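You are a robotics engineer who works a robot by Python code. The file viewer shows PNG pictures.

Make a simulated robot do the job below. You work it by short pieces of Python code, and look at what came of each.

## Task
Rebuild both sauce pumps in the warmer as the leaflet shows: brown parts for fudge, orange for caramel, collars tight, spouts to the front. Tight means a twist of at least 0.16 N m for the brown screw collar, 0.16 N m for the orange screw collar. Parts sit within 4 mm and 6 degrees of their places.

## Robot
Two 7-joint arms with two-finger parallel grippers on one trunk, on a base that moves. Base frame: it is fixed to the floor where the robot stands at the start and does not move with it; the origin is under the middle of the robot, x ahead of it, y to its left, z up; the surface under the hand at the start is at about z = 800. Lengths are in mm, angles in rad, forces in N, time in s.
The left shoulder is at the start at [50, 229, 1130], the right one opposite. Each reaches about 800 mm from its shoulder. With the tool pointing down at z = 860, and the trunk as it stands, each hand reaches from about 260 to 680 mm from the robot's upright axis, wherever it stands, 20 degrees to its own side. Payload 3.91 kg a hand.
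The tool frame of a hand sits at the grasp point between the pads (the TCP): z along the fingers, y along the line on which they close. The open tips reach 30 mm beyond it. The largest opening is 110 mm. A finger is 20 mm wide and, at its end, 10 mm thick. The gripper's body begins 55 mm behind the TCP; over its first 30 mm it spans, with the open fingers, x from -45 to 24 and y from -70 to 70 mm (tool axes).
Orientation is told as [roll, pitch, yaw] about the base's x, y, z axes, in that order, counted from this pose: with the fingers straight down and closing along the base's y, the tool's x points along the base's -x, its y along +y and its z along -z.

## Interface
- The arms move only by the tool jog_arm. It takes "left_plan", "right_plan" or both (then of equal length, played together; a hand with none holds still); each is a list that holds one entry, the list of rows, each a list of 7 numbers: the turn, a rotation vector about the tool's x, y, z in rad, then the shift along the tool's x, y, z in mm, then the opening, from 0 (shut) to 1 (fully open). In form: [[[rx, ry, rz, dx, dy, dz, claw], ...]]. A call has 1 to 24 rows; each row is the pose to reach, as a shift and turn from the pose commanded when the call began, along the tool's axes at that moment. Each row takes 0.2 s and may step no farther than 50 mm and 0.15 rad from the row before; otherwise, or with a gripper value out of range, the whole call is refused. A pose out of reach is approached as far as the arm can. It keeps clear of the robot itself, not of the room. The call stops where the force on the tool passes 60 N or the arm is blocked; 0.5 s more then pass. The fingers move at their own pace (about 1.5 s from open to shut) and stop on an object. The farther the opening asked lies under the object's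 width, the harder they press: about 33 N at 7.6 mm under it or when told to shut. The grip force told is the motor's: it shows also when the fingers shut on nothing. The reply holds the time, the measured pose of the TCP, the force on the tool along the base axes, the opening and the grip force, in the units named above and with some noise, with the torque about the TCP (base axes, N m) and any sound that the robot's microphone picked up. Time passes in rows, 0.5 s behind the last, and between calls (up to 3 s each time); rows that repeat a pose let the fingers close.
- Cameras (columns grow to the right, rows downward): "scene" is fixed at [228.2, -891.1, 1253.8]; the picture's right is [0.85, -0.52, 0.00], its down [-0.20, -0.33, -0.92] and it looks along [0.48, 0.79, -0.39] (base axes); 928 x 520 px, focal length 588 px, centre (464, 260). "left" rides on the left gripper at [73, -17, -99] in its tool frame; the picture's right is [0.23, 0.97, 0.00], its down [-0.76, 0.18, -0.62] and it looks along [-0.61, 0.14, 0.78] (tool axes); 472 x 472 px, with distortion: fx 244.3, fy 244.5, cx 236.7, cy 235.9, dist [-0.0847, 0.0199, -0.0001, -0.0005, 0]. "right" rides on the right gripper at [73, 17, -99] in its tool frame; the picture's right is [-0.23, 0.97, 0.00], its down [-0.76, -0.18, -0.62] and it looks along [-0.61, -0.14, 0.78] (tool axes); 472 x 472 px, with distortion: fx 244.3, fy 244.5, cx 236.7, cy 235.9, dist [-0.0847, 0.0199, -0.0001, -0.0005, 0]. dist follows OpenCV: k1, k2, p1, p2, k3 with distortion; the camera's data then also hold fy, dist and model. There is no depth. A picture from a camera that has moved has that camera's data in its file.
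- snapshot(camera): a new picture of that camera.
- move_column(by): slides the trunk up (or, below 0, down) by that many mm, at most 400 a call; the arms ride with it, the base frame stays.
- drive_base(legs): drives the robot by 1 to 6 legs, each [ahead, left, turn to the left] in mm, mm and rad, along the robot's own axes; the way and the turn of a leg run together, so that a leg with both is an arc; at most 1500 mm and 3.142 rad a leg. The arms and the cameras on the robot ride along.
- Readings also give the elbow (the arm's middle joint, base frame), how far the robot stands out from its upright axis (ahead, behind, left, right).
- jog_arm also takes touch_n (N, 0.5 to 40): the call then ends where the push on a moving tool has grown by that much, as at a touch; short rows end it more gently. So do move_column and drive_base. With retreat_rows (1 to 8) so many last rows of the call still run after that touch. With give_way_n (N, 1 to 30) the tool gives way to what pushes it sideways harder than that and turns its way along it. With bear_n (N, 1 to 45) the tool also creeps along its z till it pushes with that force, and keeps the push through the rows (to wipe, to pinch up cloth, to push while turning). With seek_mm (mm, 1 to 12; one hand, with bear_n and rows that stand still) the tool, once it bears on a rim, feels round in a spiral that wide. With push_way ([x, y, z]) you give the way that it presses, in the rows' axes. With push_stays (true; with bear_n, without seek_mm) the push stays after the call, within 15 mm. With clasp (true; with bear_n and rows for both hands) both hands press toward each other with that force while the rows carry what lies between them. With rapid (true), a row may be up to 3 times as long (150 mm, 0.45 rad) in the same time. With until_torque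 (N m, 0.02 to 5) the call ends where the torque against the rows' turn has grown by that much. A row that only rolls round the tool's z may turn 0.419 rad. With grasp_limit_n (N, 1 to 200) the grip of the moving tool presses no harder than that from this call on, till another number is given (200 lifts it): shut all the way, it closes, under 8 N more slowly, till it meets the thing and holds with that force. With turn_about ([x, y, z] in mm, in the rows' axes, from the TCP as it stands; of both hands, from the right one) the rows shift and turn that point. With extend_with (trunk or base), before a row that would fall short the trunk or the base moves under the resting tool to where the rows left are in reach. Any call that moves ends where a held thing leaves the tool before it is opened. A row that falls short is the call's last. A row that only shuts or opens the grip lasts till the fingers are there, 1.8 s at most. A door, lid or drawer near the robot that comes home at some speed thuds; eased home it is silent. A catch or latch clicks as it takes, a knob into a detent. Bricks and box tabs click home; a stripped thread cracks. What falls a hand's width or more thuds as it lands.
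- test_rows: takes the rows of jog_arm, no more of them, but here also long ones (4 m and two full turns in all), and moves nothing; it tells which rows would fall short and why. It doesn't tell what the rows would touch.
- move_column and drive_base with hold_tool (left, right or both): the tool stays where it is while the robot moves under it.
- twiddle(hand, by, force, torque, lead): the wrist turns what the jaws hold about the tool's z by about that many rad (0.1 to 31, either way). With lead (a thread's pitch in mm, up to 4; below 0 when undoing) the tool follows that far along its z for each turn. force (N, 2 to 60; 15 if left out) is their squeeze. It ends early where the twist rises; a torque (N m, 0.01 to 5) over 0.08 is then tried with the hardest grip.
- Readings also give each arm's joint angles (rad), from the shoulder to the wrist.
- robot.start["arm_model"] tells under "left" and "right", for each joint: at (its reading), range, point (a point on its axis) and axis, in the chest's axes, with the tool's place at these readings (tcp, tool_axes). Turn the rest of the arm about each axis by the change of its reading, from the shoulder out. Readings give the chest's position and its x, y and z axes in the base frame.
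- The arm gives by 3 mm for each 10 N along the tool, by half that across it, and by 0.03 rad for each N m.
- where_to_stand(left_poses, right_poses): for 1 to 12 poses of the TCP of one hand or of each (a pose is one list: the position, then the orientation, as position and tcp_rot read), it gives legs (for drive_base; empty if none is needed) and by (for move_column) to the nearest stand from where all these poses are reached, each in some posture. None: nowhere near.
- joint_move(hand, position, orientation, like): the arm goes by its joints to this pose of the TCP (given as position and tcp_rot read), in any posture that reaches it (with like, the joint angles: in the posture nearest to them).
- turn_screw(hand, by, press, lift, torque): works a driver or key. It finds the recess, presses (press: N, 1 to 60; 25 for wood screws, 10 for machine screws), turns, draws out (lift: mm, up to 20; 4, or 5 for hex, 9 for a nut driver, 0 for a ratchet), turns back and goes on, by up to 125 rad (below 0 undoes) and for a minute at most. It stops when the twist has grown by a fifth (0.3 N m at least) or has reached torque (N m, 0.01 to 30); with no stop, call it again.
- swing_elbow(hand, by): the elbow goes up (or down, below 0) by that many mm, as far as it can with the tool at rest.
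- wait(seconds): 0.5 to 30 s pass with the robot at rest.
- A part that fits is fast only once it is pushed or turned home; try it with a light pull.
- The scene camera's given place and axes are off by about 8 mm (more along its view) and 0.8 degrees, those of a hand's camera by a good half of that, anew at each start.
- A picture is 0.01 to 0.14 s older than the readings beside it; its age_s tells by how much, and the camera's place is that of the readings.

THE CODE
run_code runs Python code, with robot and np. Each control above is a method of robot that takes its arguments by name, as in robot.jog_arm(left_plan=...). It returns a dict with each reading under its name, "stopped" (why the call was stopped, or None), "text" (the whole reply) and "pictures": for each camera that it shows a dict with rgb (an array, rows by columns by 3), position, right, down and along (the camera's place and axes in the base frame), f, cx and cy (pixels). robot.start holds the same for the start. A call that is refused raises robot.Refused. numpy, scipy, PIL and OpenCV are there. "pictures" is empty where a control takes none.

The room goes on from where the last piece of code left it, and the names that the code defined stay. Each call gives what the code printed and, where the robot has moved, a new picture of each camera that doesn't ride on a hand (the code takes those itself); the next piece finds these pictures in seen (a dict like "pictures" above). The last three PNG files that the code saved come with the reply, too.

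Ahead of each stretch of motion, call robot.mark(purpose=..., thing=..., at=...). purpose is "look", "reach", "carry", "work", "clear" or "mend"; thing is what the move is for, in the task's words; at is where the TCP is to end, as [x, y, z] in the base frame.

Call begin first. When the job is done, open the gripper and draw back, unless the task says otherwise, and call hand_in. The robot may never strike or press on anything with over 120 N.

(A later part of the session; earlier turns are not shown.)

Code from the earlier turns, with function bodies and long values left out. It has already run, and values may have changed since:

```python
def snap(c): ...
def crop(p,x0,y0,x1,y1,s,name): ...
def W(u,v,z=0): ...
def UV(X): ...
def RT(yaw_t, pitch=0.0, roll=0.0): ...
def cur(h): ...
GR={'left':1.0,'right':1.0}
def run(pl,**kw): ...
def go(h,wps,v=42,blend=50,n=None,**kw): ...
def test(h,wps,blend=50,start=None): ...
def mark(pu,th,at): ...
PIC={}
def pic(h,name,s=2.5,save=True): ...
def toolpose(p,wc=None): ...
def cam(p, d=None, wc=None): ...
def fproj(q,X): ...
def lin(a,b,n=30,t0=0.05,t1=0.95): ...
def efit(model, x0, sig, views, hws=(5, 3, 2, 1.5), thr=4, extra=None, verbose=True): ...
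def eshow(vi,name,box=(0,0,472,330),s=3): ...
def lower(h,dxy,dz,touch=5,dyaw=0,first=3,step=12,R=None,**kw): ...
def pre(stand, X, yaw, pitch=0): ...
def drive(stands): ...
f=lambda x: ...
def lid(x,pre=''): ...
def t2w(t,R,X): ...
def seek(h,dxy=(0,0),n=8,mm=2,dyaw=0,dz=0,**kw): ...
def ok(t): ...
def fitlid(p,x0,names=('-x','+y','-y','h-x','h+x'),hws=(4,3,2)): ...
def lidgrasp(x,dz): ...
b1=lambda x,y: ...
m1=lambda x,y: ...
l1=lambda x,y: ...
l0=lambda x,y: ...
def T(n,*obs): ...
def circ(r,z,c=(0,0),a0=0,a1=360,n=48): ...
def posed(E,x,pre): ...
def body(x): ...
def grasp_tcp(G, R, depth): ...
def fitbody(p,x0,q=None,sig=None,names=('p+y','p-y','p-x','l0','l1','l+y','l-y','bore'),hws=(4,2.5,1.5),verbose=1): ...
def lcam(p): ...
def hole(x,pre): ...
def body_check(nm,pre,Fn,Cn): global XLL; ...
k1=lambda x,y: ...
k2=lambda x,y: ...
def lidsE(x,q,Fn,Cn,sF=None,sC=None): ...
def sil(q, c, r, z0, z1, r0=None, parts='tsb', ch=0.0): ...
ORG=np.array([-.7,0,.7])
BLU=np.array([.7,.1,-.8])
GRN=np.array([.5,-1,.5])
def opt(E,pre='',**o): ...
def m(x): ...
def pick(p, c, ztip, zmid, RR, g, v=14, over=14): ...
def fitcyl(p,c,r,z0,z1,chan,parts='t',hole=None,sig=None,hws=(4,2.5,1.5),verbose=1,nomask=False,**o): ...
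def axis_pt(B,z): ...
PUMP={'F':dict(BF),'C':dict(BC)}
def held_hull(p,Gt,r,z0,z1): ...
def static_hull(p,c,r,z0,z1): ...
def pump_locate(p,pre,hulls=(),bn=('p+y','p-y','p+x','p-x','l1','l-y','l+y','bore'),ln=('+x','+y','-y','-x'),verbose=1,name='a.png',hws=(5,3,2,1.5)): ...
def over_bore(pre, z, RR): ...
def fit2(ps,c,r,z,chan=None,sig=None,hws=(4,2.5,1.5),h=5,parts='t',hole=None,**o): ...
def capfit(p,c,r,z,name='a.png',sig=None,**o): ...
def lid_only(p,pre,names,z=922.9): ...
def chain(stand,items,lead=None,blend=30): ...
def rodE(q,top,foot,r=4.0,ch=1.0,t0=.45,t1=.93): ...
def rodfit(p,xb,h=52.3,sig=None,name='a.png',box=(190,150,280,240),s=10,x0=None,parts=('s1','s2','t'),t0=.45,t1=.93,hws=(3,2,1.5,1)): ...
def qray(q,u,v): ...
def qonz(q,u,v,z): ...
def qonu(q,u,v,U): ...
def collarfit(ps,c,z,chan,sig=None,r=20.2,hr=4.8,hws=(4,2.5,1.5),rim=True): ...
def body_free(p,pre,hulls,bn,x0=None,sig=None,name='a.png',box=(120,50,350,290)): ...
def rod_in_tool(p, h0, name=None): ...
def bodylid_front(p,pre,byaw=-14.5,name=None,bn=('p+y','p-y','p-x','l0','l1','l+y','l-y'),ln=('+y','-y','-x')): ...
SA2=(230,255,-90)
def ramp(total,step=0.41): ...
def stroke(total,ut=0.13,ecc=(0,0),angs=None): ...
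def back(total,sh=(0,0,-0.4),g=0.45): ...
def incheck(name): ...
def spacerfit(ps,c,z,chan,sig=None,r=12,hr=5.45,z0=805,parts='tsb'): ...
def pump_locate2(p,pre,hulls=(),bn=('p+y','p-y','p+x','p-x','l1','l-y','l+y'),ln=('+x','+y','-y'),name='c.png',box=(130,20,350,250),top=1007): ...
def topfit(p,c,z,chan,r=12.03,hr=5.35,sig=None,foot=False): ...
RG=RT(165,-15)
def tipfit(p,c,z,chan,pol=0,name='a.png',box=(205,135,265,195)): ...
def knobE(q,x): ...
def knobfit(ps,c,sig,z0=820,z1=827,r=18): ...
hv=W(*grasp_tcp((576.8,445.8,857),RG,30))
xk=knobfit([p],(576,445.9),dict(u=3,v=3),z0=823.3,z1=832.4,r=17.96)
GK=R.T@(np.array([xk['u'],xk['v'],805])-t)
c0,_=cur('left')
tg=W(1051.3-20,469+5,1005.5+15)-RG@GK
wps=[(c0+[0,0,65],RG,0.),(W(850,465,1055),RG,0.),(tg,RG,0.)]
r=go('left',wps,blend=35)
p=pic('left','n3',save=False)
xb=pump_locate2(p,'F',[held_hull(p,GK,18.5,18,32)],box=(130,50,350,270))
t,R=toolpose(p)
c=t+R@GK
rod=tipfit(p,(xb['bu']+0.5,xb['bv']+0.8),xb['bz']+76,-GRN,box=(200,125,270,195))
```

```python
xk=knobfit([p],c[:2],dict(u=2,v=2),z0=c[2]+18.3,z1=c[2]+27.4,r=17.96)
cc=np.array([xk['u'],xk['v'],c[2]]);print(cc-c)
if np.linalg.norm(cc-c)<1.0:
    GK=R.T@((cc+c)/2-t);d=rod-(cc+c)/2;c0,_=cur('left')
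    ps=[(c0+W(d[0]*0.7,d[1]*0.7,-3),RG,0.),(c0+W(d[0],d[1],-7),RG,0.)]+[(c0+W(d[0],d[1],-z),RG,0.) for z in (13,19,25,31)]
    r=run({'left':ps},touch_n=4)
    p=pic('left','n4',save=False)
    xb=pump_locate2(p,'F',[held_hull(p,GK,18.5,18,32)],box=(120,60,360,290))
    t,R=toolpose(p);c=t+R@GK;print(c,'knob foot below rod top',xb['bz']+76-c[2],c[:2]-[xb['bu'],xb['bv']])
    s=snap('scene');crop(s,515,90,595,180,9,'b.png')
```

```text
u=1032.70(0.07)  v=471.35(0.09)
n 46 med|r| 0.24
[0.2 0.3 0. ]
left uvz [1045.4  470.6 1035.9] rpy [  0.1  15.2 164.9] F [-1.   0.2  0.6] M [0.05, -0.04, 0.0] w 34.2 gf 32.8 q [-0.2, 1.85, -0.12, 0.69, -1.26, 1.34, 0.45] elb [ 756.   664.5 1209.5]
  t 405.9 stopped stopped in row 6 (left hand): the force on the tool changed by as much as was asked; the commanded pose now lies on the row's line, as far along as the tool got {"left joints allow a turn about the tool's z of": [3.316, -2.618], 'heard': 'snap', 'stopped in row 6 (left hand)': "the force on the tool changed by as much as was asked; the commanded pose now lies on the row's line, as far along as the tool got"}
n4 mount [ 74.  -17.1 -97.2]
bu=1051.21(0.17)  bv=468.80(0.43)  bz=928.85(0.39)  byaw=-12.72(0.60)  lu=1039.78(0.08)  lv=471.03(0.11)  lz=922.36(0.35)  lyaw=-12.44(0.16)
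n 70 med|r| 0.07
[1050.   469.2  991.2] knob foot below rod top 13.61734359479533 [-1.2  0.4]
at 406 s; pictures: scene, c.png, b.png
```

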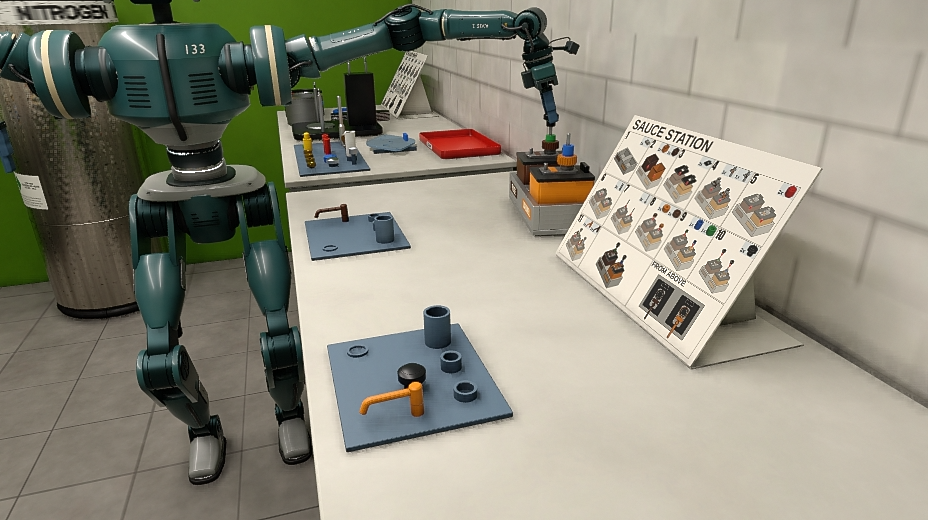

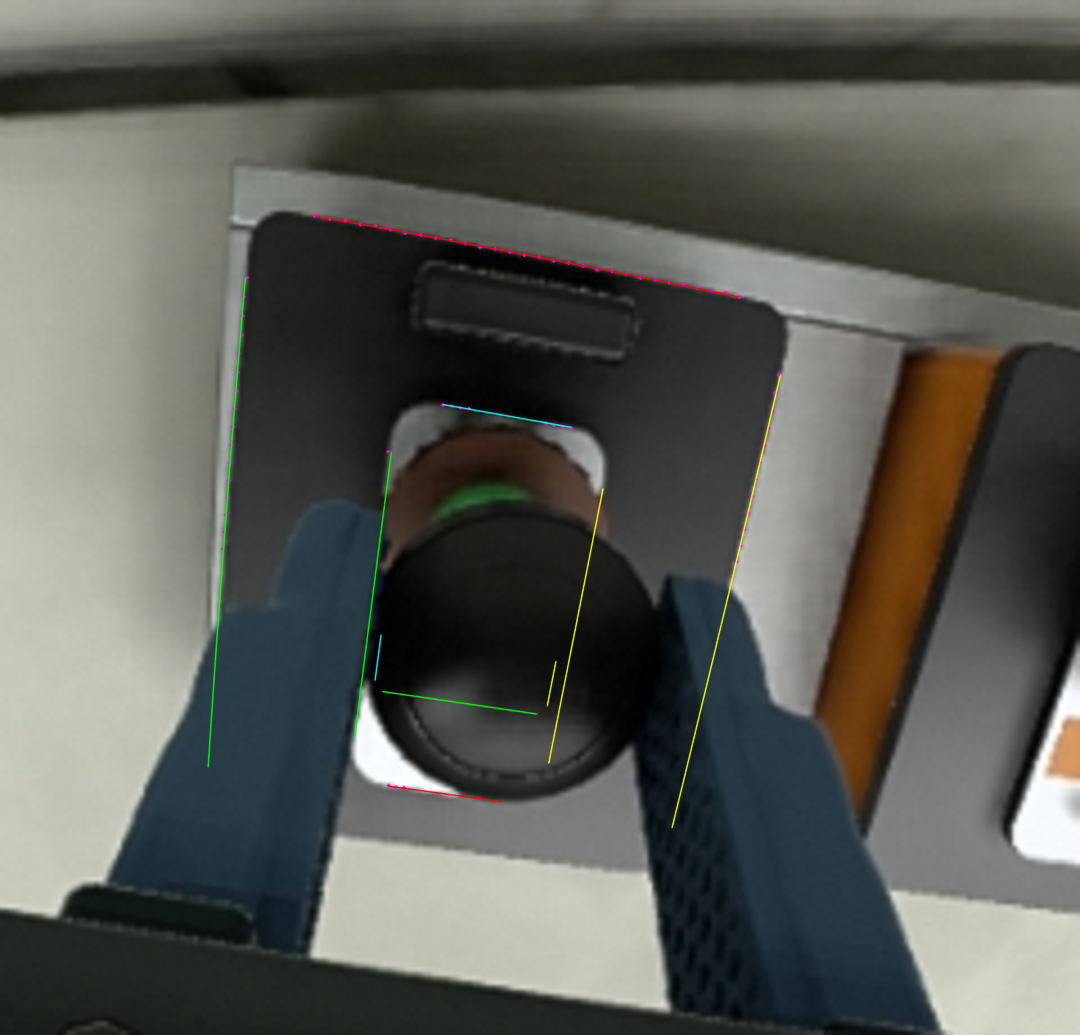

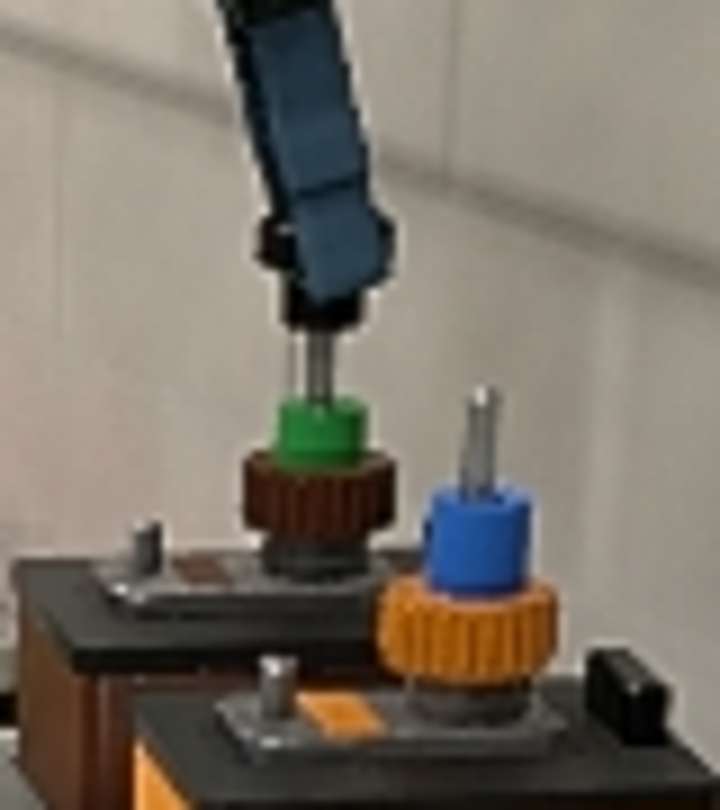

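```python
mark('work','knob for the fudge pump',cur('left')[0]-[0,0,2])
r=lower('left',(0.8,0),6,touch=8,first=3,step=3,R=RG)
p=pic('left','n5',save=False)
xb=pump_locate2(p,'F',[held_hull(p,GK,18.5,18,32)],name=None)
t,R=toolpose(p);c=t+R@GK;print(c,'knob foot below rod top',xb['bz']+76-c[2],c[:2]-[xb['bu'],xb['bv']])
xk=knobfit([p],c[:2],dict(u=2,v=2),z0=c[2]+18.3,z1=c[2]+27.4,r=17.96);print(np.array([xk['u'],xk['v']])-c[:2])
```

```text
left uvz [1047.4  470.5 1036.5] rpy [  0.   14.7 164.9] F [-0.4  0.1  1.2] M [0.03, 0.02, -0.01] w 34.2 gf 32.4 q [-0.3, 1.85, -0.06, 0.64, -1.22, 1.34, 0.42] elb [ 755.8  653.  1211. ]
  t 407.2 stopped stopped in row 2 (left hand): the force on the tool changed by as much as was asked; the commanded pose now lies on the row's line, as far along as the tool got {"left joints allow a turn about the tool's z of": [3.316, -2.618], 'stopped in row 2 (left hand)': "the force on the tool changed by as much as was asked; the commanded pose now lies on the row's line, as far along as the tool got"}
n5 mount [ 73.8 -15.9 -97.7]
bu=1051.18(0.16)  bv=468.94(0.41)  bz=929.58(0.39)  byaw=-12.44(0.61)  lu=1039.69(0.08)  lv=471.16(0.11)  lz=923.06(0.35)  lyaw=-12.39(0.16)
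n 70 med|r| 0.08
[1051.6  468.6  992. ] knob foot below rod top 13.60827305655232 [ 0.4 -0.4]
u=1051.76(0.07)  v=468.47(0.09)
n 45 med|r| 0.23
[ 0.2 -0.1]
at 407 s; pictures: scene
```

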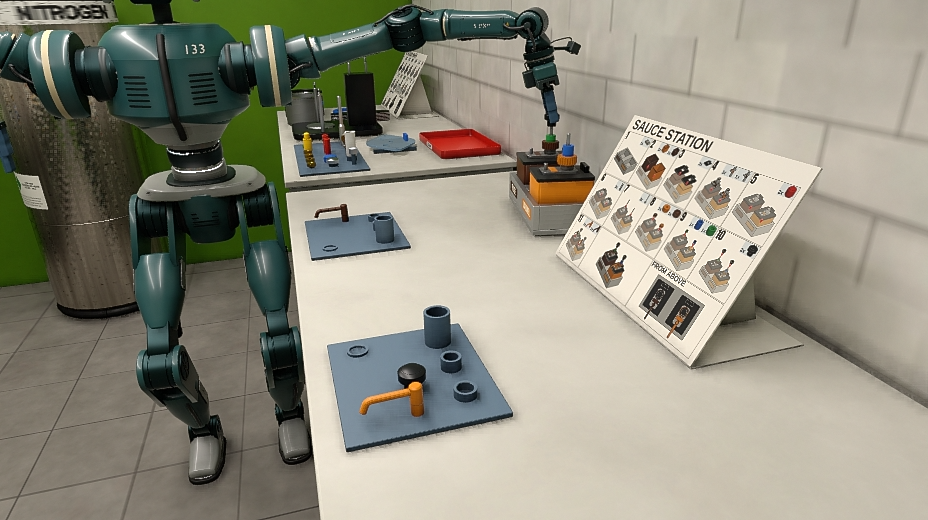

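```python
PUMP['F'].update(bu=1051.2,bv=468.9,byaw=-12.5)
xk=knobfit([PIC['d1'],PIC['o1']],(560.4,-185.5),dict(u=3,v=3),z0=823.3,z1=832.4,r=17.96)
RK=RT(148,-15);c0,R0=cur('left')
hv=grasp_tcp((xk['u'],xk['v']-1,862),RK,30)
p1,R1=pre(SA2,hv,148,-15);print(UV(p1))
GR['left']=0.46
wps=[(c0+W(-10,2.7,45),R0,0.46),(W(850,420,1030),RT(158,-15),0.46),(p1+[0,0,25],R1,0.46),(p1,R1,0.46)]
r=test('left',wps,blend=35)
print(chain(SA2,[(hv-[0,0,43],148,-15),(hv+[0,0,20],148,-15),((860,130,1050),160,-15),((1017,322,1065),165,-15),((1017,322,1035),165,-15)],wps))
```

```text
u=560.05(0.04)  v=-184.80(0.06)  a1=0.10(0.06)  b1=1.89(0.08)
n 141 med|r| 0.14
[551.1 312.1 891. ]
17 every row is in reach
every row is in reach
at 407 s; pictures: scene
```

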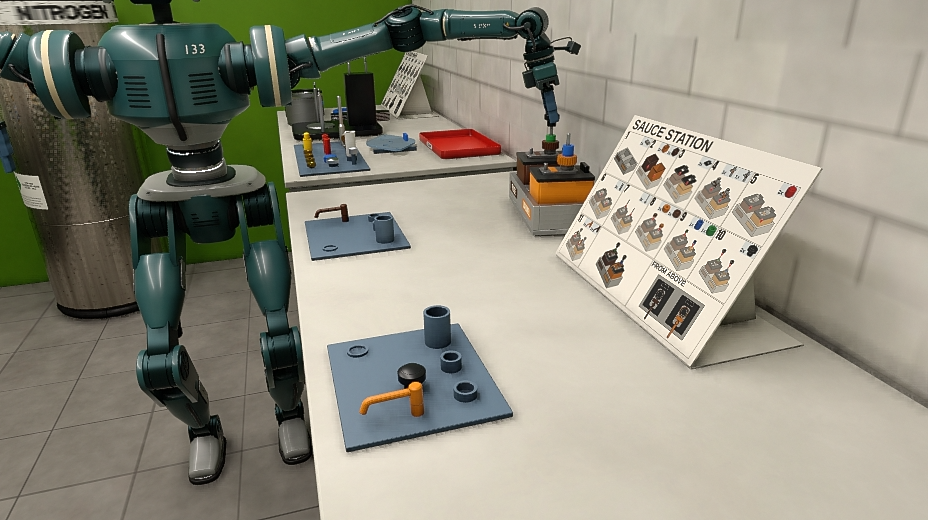

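```python
mark('clear','knob for the fudge pump',wps[0][0])
r=run({'left':[(c0,R0,0.46)]})
p=pic('left','n6',save=False)
xk6=knobfit([p],c[:2],dict(u=2,v=2),z0=c[2]+18.3,z1=c[2]+27.4,r=17.96)
mark('reach','knob for the caramel pump',W(hv[0],hv[1],848))
r=go('left',wps,blend=35)
if not r['stopped']:
    r=drive([SA2])
    p=pic('left','n7')
    xk=knobfit([p],(560,-185.8),dict(u=3,v=3),z0=823.3,z1=832.4,r=17.96)
    eshow(0,'a.png',(150,110,330,260),6)
```

```text
left uvz [1048.   470.1 1034.7] rpy [  0.   14.7 164.9] F [ 0.4  0.  -0.1] M [0.01, -0.03, 0.01] w 51.1 gf 0.0 q [-0.28, 1.85, -0.07, 0.65, -1.23, 1.34, 0.42] elb [ 756.5  657.2 1205.3]
  t 407.8 stopped None {'left_mean force': [0.1, 0.08, 0.91], 'right_mean force': [0.25, -0.15, 0.0], "left joints allow a turn about the tool's z of": [3.316, -2.618]}
n6 mount [ 72.6 -17.4 -98.7]
u=1051.36(0.06)  v=469.79(0.05)
n 77 med|r| 0.19
left uvz [548.7 312.7 890.8] rpy [ -0.1  15.1 148.1] F [1.  0.2 0. ] M [0.01, -0.04, 0.04] w 51.1 gf 0.0 q [-0.88, 2.4, 0.43, 1.98, -1.58, 0.94, 2.04] elb [ 661.2  511.2 1269.1]
  t 411.8 stopped None {"left joints allow a turn about the tool's z of": [4.887, -0.873]}
legs [[493.29, 1.92, 0.0]] stand [ 229.2  252.  1134.4] -90.5
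left uvz [ 547.  -186.5  891.7] rpy [ -0.1  15.2 147.6] F [ 0.4 -0.3  1.3] M [0.0, -0.02, 0.01] w 51.1 gf 0.0 q [-0.88, 2.4, 0.43, 1.98, -1.58, 0.94, 2.03] elb [ 658.7    7.1 1267.1]
  t 415.0 stopped None {}
n7 mount [ 73.4 -16.7 -97.2]
u=560.57(0.06)  v=-186.28(0.06)
n 80 med|r| 0.09
at 415 s; pictures: scene, n7.png, a.png
```

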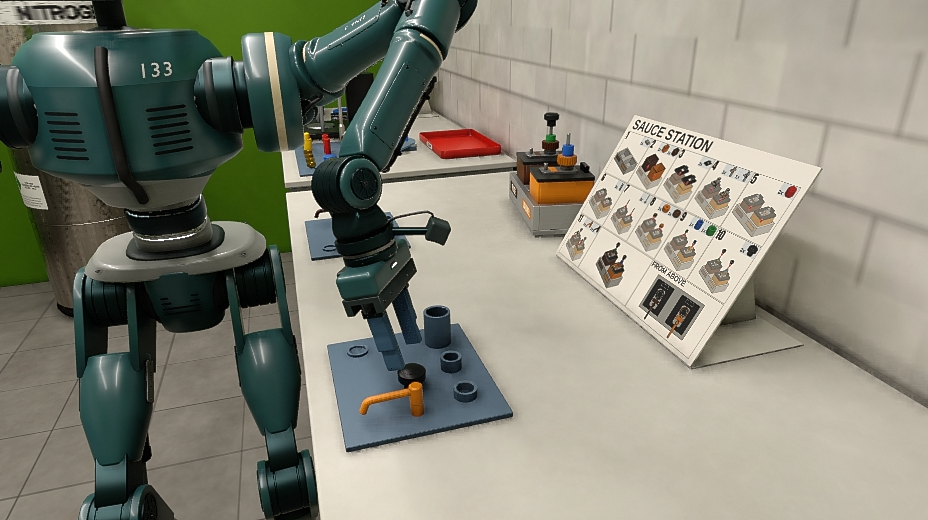

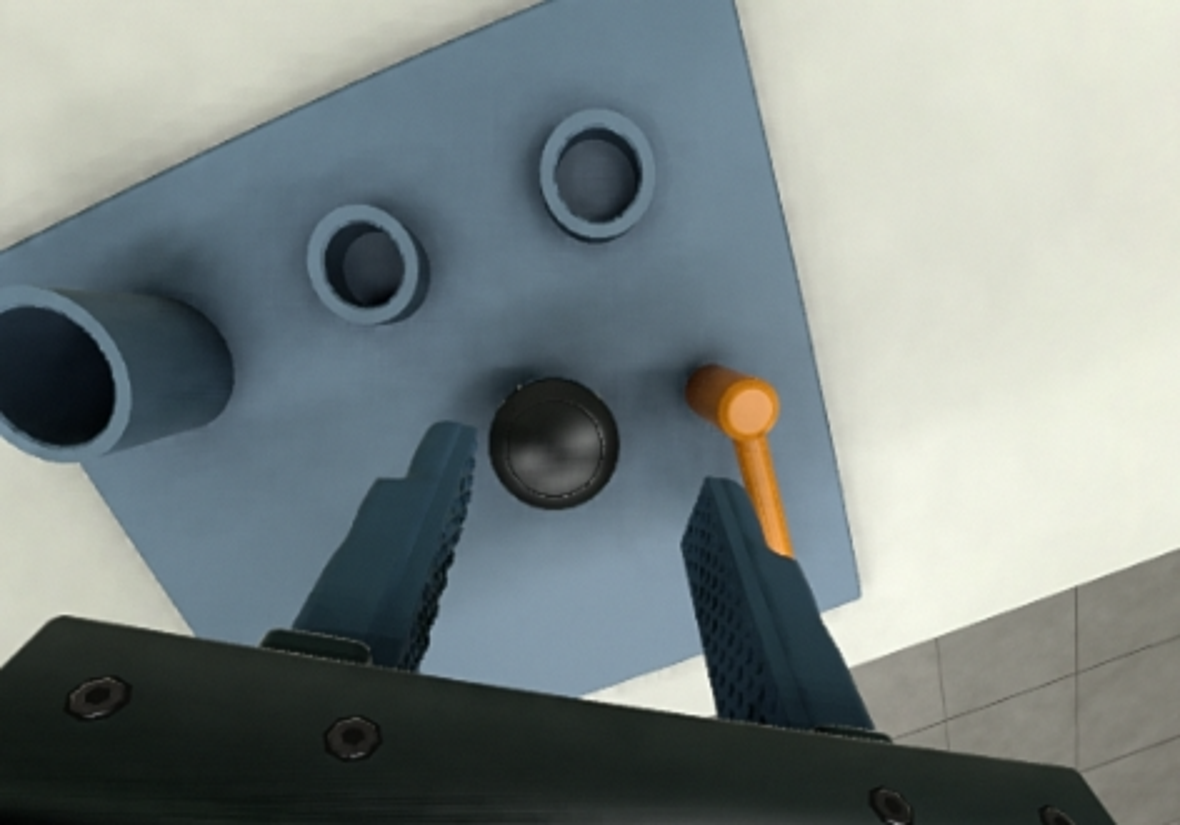

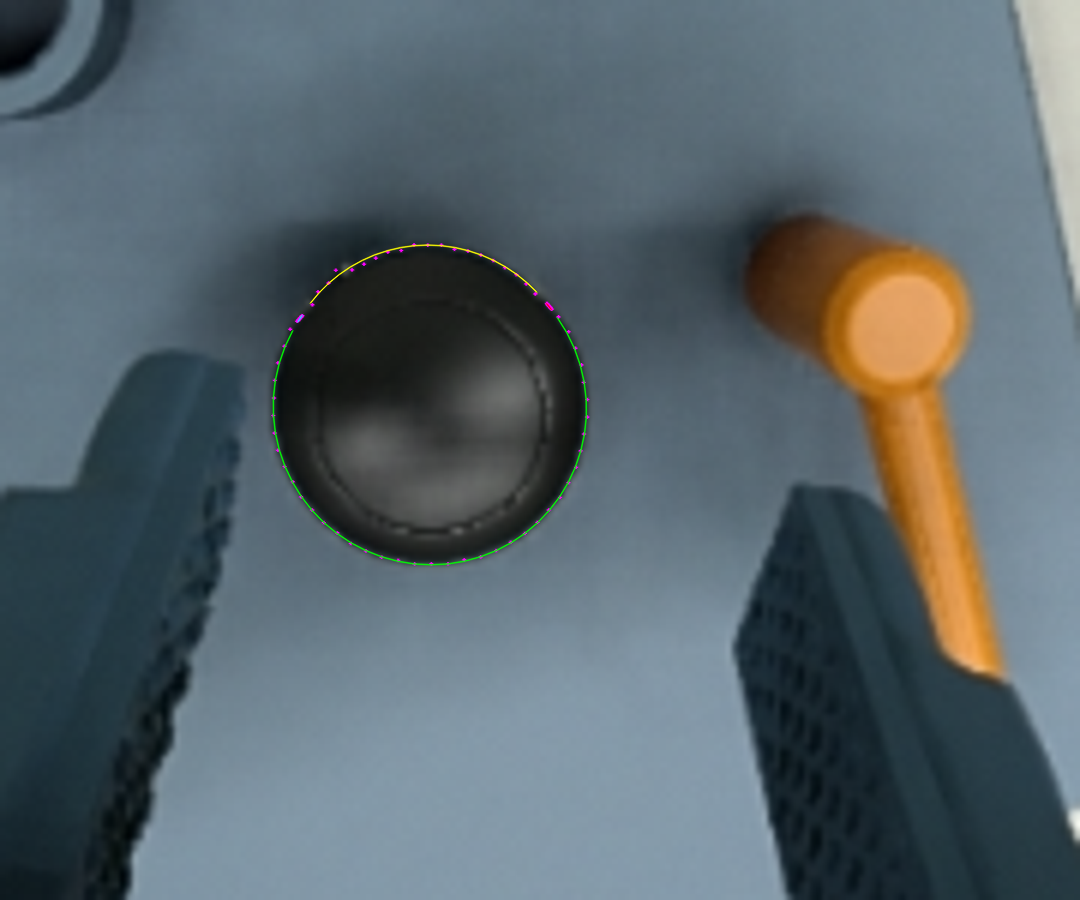

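```python
r=pick(p,(xk['u'],xk['v']),818,828,RK,0.44,v=14)
p=pic('left','n8',save=False)
xk=knobfit([p],(560.6,-186.3),dict(u=3,v=3),z0=823.3,z1=832.4,r=17.96)
eshow(0,'a.png',(170,140,310,270),7)
t,R=toolpose(p);GK=R.T@(np.array([xk['u'],xk['v'],805])-t);print('knob foot in tool',GK)
c0,_=cur('left')
tg=W(1022-20,321.2+5,1005.5+15)-RG@GK;print(UV(tg))
wps=[(c0+[0,0,70],RK,0.),(W(850,120,1055),RT(160,-15),0.),(tg,RG,0.)]
r=test('left',wps+[(tg+W(20,-5,-4),RG,0.),(tg+W(20,-5,-30),RG,0.)],blend=40)
```

```text
left uvz [ 556.6 -182.4  849.3] rpy [ -0.1  15.2 148.1] F [-0.2  0.4 -0.4] M [0.0, -0.01, -0.01] w 34.4 gf 33.0 q [-0.98, 2.4, 0.4, 1.95, -1.69, 0.86, 2.11] elb [ 660.1   -6.  1246.8]
  t 417.0 stopped None {"left joints allow a turn about the tool's z of": [5.061, -0.873]}
n8 mount [ 72.7 -16.  -98. ]
u=560.09(0.11)  v=-185.86(0.09)
n 47 med|r| 0.39
knob foot in tool [-6.8  0.5 43.5]
[ 997.6  327.9 1064.3]
21 every row is in reach
at 417 s; pictures: scene, a.png
```

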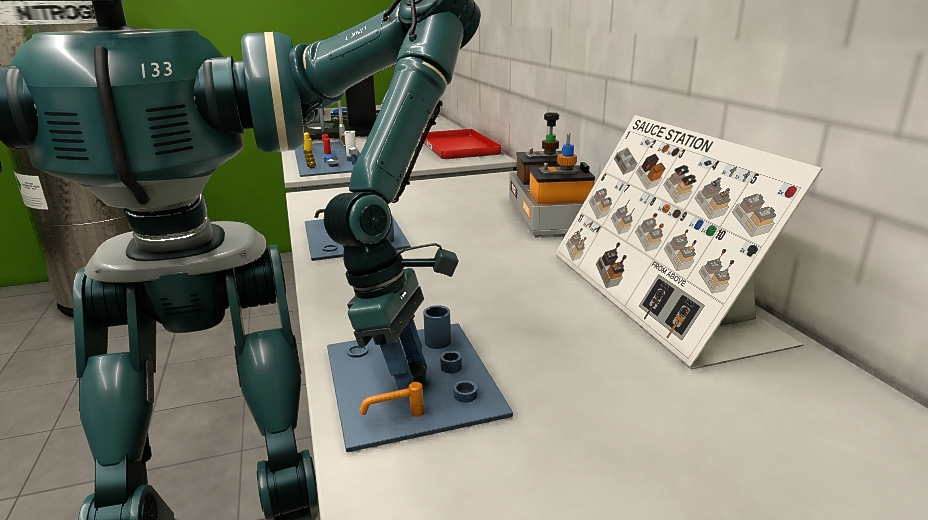

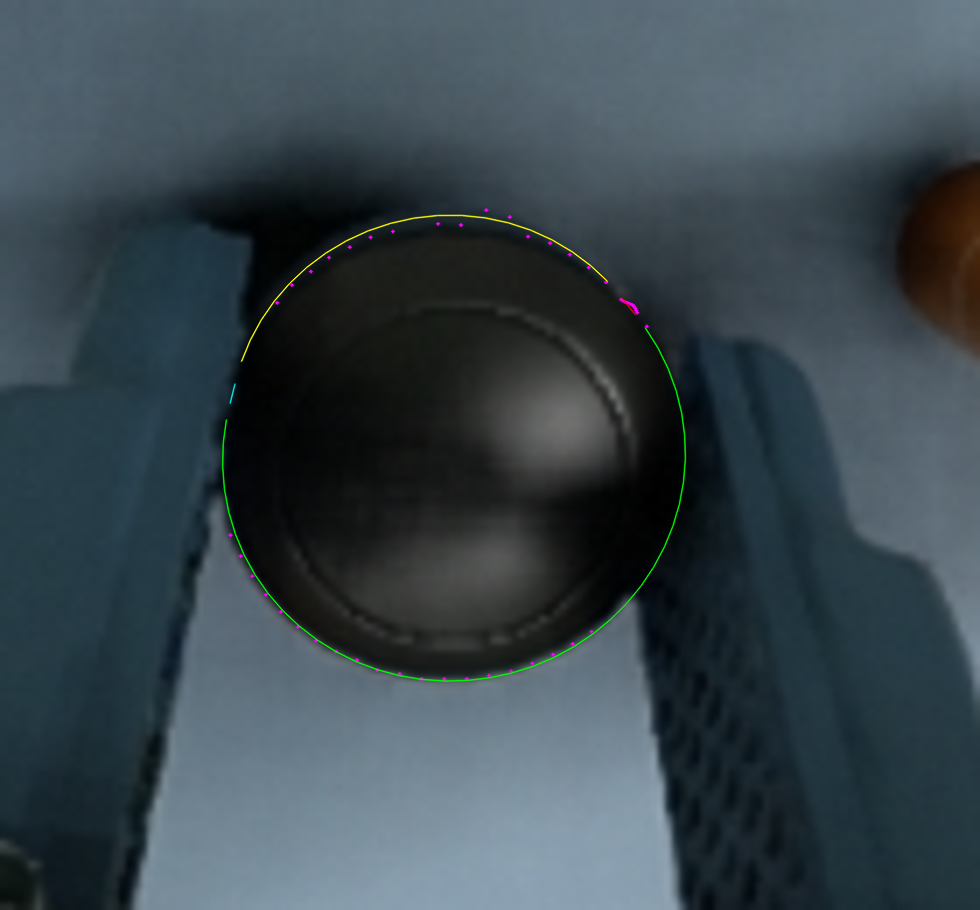

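```python
GK=np.array([-6.7,0.3,43.5])
mark('carry','knob for the caramel pump',W(1018,322,1036))
r=go('left',wps,blend=40)
p=pic('left','n9',save=False)
xb=pump_locate2(p,'C',[held_hull(p,GK,18.5,18,32)],box=(130,50,350,270))
t,R=toolpose(p);c=t+R@GK
rod=tipfit(p,(xb['bu'],xb['bv']),xb['bz']+76,-BLU,box=(195,120,275,200));print(c,rod,rod[:2]-[xb['bu'],xb['bv']],rod-c)
xk=knobfit([p],c[:2],dict(u=2,v=2),z0=c[2]+18.3,z1=c[2]+27.4,r=17.96)
cc=np.array([xk['u'],xk['v'],c[2]]);print(cc-c)
```

```text
left uvz [ 998.9  325.  1061.2] rpy [ -0.1  14.9 165. ] F [-0.6 -0.2 -0.3] M [-0.02, 0.01, 0.01] w 34.3 gf 33.1 q [1.26, 2.48, -1.36, 1.2, -1.37, 1.42, 0.08] elb [ 666.7  420.  1207.7]
  t 421.6 stopped None {"left joints allow a turn about the tool's z of": [2.967, -2.967]}
n9 mount [ 73.7 -16.6 -98.4]
bu=1021.36(0.36)  bv=321.58(0.36)  bz=929.73(0.42)  byaw=-12.35(0.82)  lu=1010.19(0.09)  lv=324.11(0.09)  lz=923.24(0.37)  lyaw=-12.78(0.14)
n 74 med|r| 0.11
u=1021.94(0.11)  v=321.64(0.09)
n 37 med|r| 0.3
[1003.7  323.3 1017.3] [1021.9  321.6 1005.7] [0.6 0.1] [ 18.3  -1.6 -11.5]
u=1004.11(0.07)  v=323.30(0.09)
n 46 med|r| 0.31
[0.4 0.  0. ]
at 422 s; pictures: scene, c.png, a.png
```

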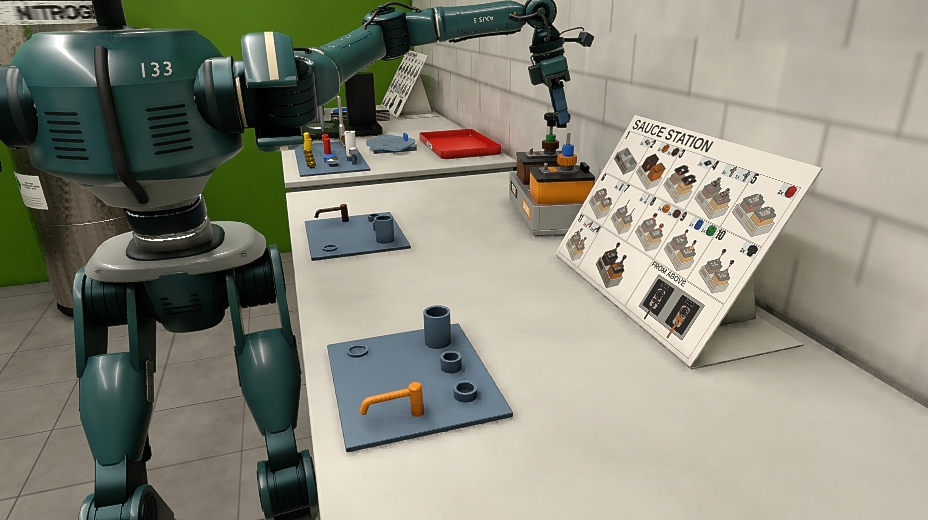

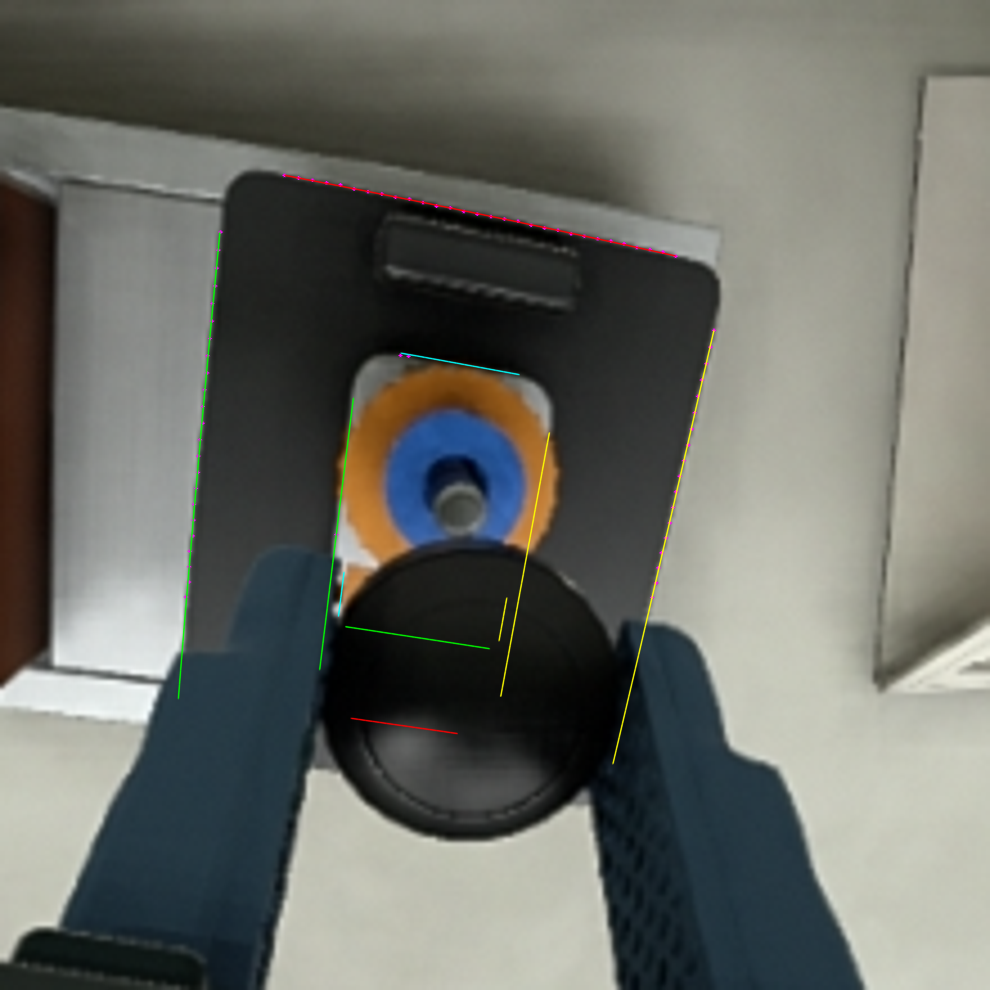

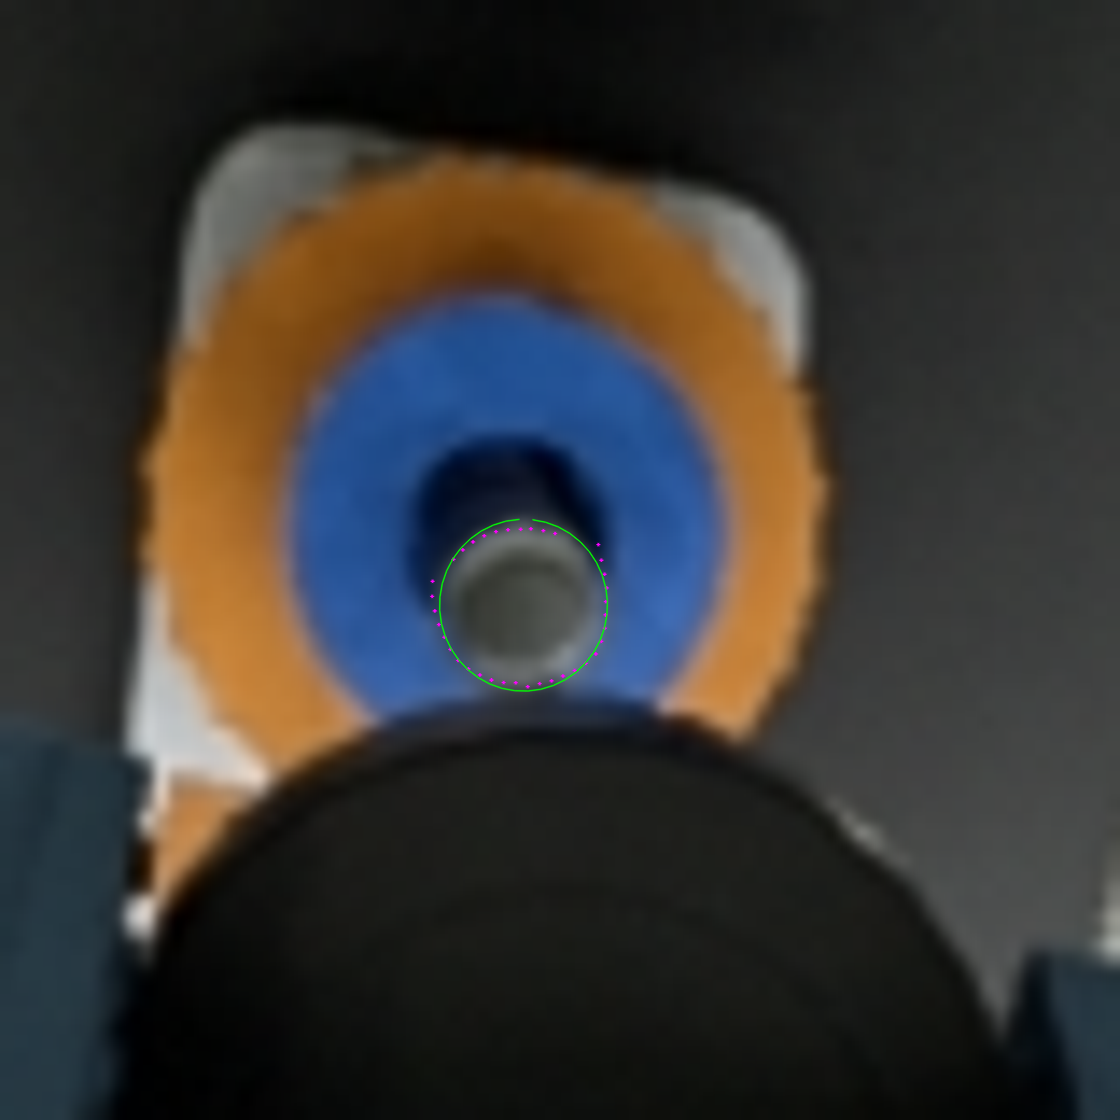

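```python
d=rod-(cc+c)/2;c0,_=cur('left')
ps=[(c0+W(d[0]*0.7,d[1]*0.7,-2),RG,0.),(c0+W(d[0],d[1],-5.5),RG,0.)]+[(c0+W(d[0],d[1],-z),RG,0.) for z in (11,17,23,29.5)]
r=run({'left':ps},touch_n=6)
p=pic('left','n10',save=False)
xb=pump_locate2(p,'C',[held_hull(p,GK,18.5,18,32)],box=(120,60,360,290))
t,R=toolpose(p);c=t+R@GK;print(c,'knob foot below rod top',xb['bz']+76-c[2],c[:2]-[xb['bu'],xb['bv']])
s=snap('scene');crop(s,515,90,595,180,9,'b.png')
```

```text
left uvz [1017.   323.4 1036.8] rpy [ -0.2  15.  165. ] F [-0.6  0.2  2.5] M [0.0, -0.05, -0.01] w 34.3 gf 33.3 q [1.3, 2.42, -1.4, 1.13, -1.4, 1.38, 0.05] elb [ 679.8  410.3 1192.6]
  t 424.1 stopped stopped in row 6 (left hand): the force on the tool changed by as much as was asked; the commanded pose now lies on the row's line, as far along as the tool got {"left joints allow a turn about the tool's z of": [2.967, -2.967], 'heard': 'snap', 'stopped in row 6 (left hand)': "the force on the tool changed by as much as was asked; the commanded pose now lies on the row's line, as far along as the tool got"}
n10 mount [ 72.8 -16.1 -96.4]
bu=1021.95(0.18)  bv=321.94(0.36)  bz=929.65(0.38)  byaw=-12.34(0.65)  lu=1011.09(0.08)  lv=324.17(0.11)  lz=923.14(0.34)  lyaw=-12.72(0.15)
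n 69 med|r| 0.08
[1021.7  321.5  991.8] knob foot below rod top 13.863781439646118 [-0.3 -0.4]
at 424 s; pictures: scene, c.png, b.png
```

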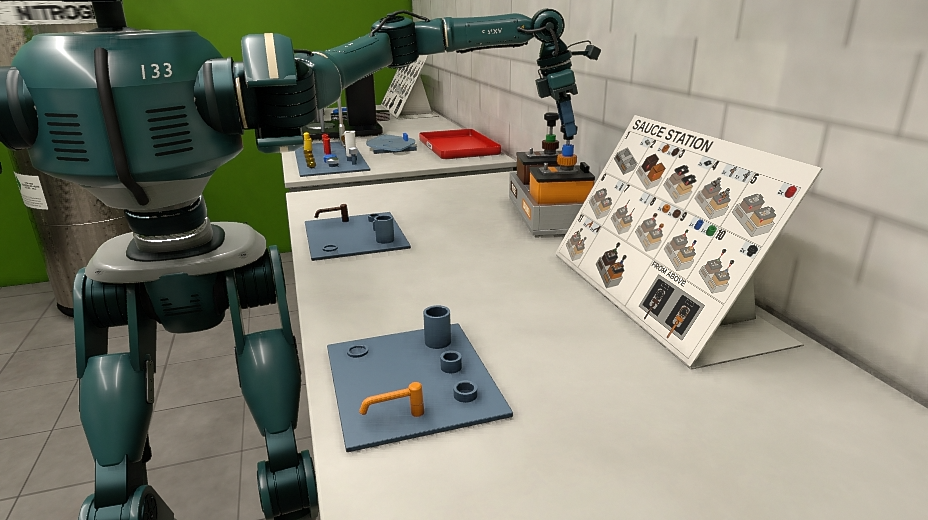

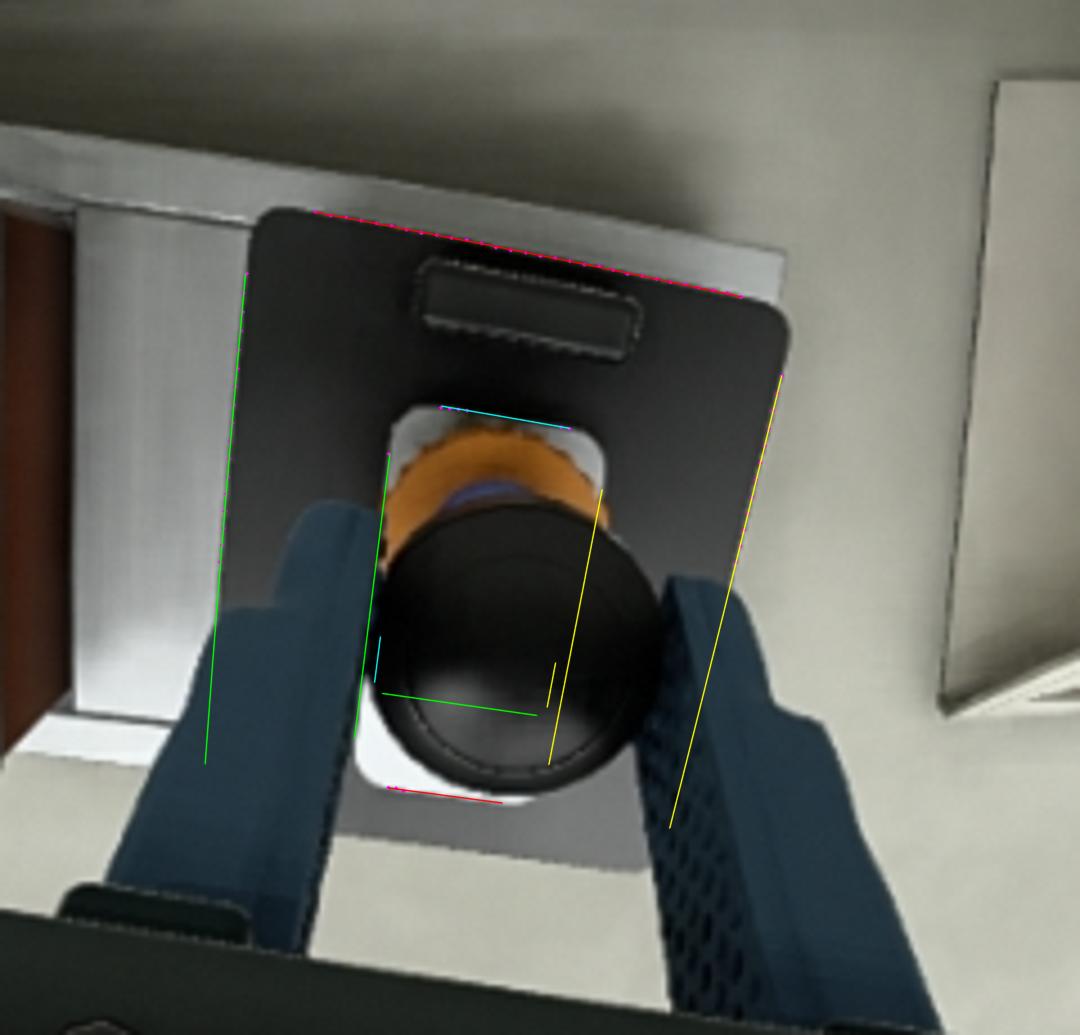

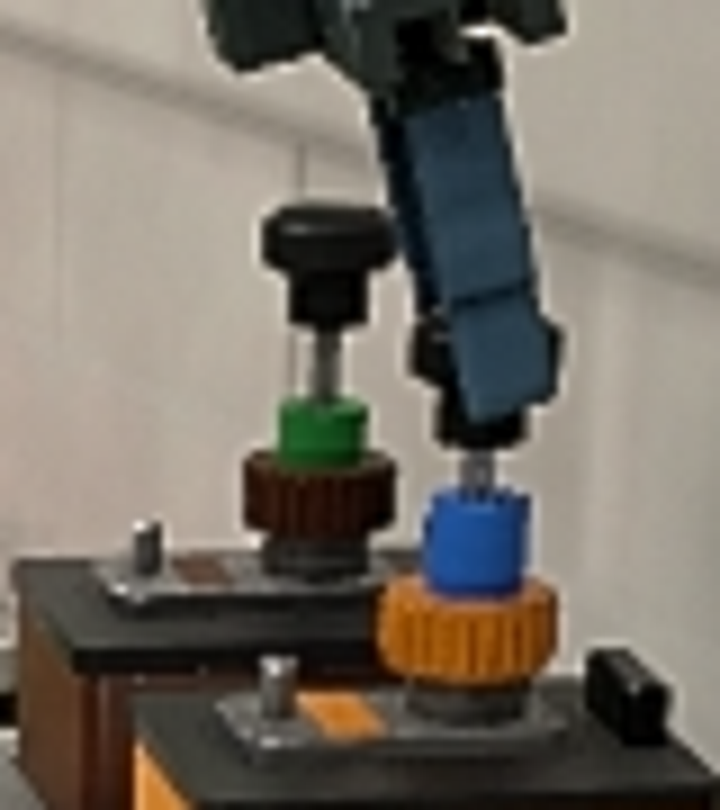

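```python
PUMP['C'].update(bu=1021.8,bv=321.6,byaw=-12.4)
def tubeE(q,a,b,r,n=16):
    a=np.array(a,float);b=np.array(b,float);ax=(b-a)/np.linalg.norm(b-a);out={}
    P=lin(a,b,n,0,1)
    w=q['position']-P;w-=np.outer(w@ax,ax);dd=np.linalg.norm(w,axis=1,keepdims=True);w/=dd;nn=np.cross(ax,w);be=np.arccos(r/dd)
    out['u1']=(P+r*(w*np.cos(be)+nn*np.sin(be)));out['u2']=(P+r*(w*np.cos(be)-nn*np.sin(be)))
    return out
def spoutE(q,x,chan,parts='tsb',tr=(16,52)):
    c=(x['u'],x['v']);z0=x['z0'];dv_=np.array([np.cos(np.radians(x['phi'])),np.sin(np.radians(x['phi'])),0])
    E=sil(q,c,x['r'],z0,z0+x['h']-2,parts=parts.replace('t',''))
    out={k:(v,dict(chan=chan)) for k,v in E.items()}
    if 't' in parts:
        T_=sil(q,c,x['r'],z0,z0+x['h']-2,parts='t')['t'];out['t']=(T_,dict(chan=chan,hw=1.5))
    o=np.array([c[0],c[1],z0+x['ht']])
    U=tubeE(q,o+dv_*tr[0],o+dv_*tr[1]+[0,0,x['sl']*tr[1]],x['rt'])
    mid=fproj(q,[o+dv_*30])[0]
    for k,v in U.items():
        uv=fproj(q,v);tg=uv[-1]-uv[0];nr=np.array([-tg[1],tg[0]])
        ctr=fproj(q,lin(o+dv_*tr[0],o+dv_*tr[1],16,0,1))
        out[k]=(v,dict(chan=chan*np.sign(nr@(uv-ctr).mean(0))*SG))
    return out
def spoutfit(ps,x0,sig,chan,**kw):
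    for p in ps: p.pop('mask',None)
    def m(x):
        o=[]
        for i,p in enumerate(ps):
            q=cam(p,np.array([x.get(f'a{i}',0),x.get(f'b{i}',0),0]));o.append((q,spoutE(q,x,chan,**kw)))
        return o
    xx=dict(SP);xx.update(x0);sg=dict(sig)
    for i in range(1,len(ps)): xx[f'a{i}']=0;xx[f'b{i}']=0;sg[f'a{i}']=1;sg[f'b{i}']=1
    return efit(m,xx,sg,ps,hws=(5,3,2,1.5))
SP=dict(z0=805,r=8.3,h=39,ht=30,rt=4.5,sl=0,phi=180)
SG=1
xs=spoutfit([PIC['n7'],PIC['d1'],PIC['o1']],dict(u=553.8,v=-238.5),dict(u=2,v=2,r=1,h=3,ht=3,rt=1,phi=3,sl=0.05),ORG)
eshow(0,'a.png',(255,130,345,240),8);eshow(1,'b.png',(225,45,325,195),6);eshow(2,'c.png',(380,40,472,200),6)
```

```text
r=7.86(0.05)  h=41.31(0.27)  ht=33.01(0.34)  rt=4.25(0.04)  sl=-0.01(0.01)  phi=179.47(0.44)  u=554.23(0.09)  v=-237.22(0.08)  a1=2.27(0.13)  b1=0.30(0.16)  a2=0.74(0.09)  b2=0.58(0.14)
n 217 med|r| 0.2
at 424 s; pictures: a.png, b.png, c.png
```

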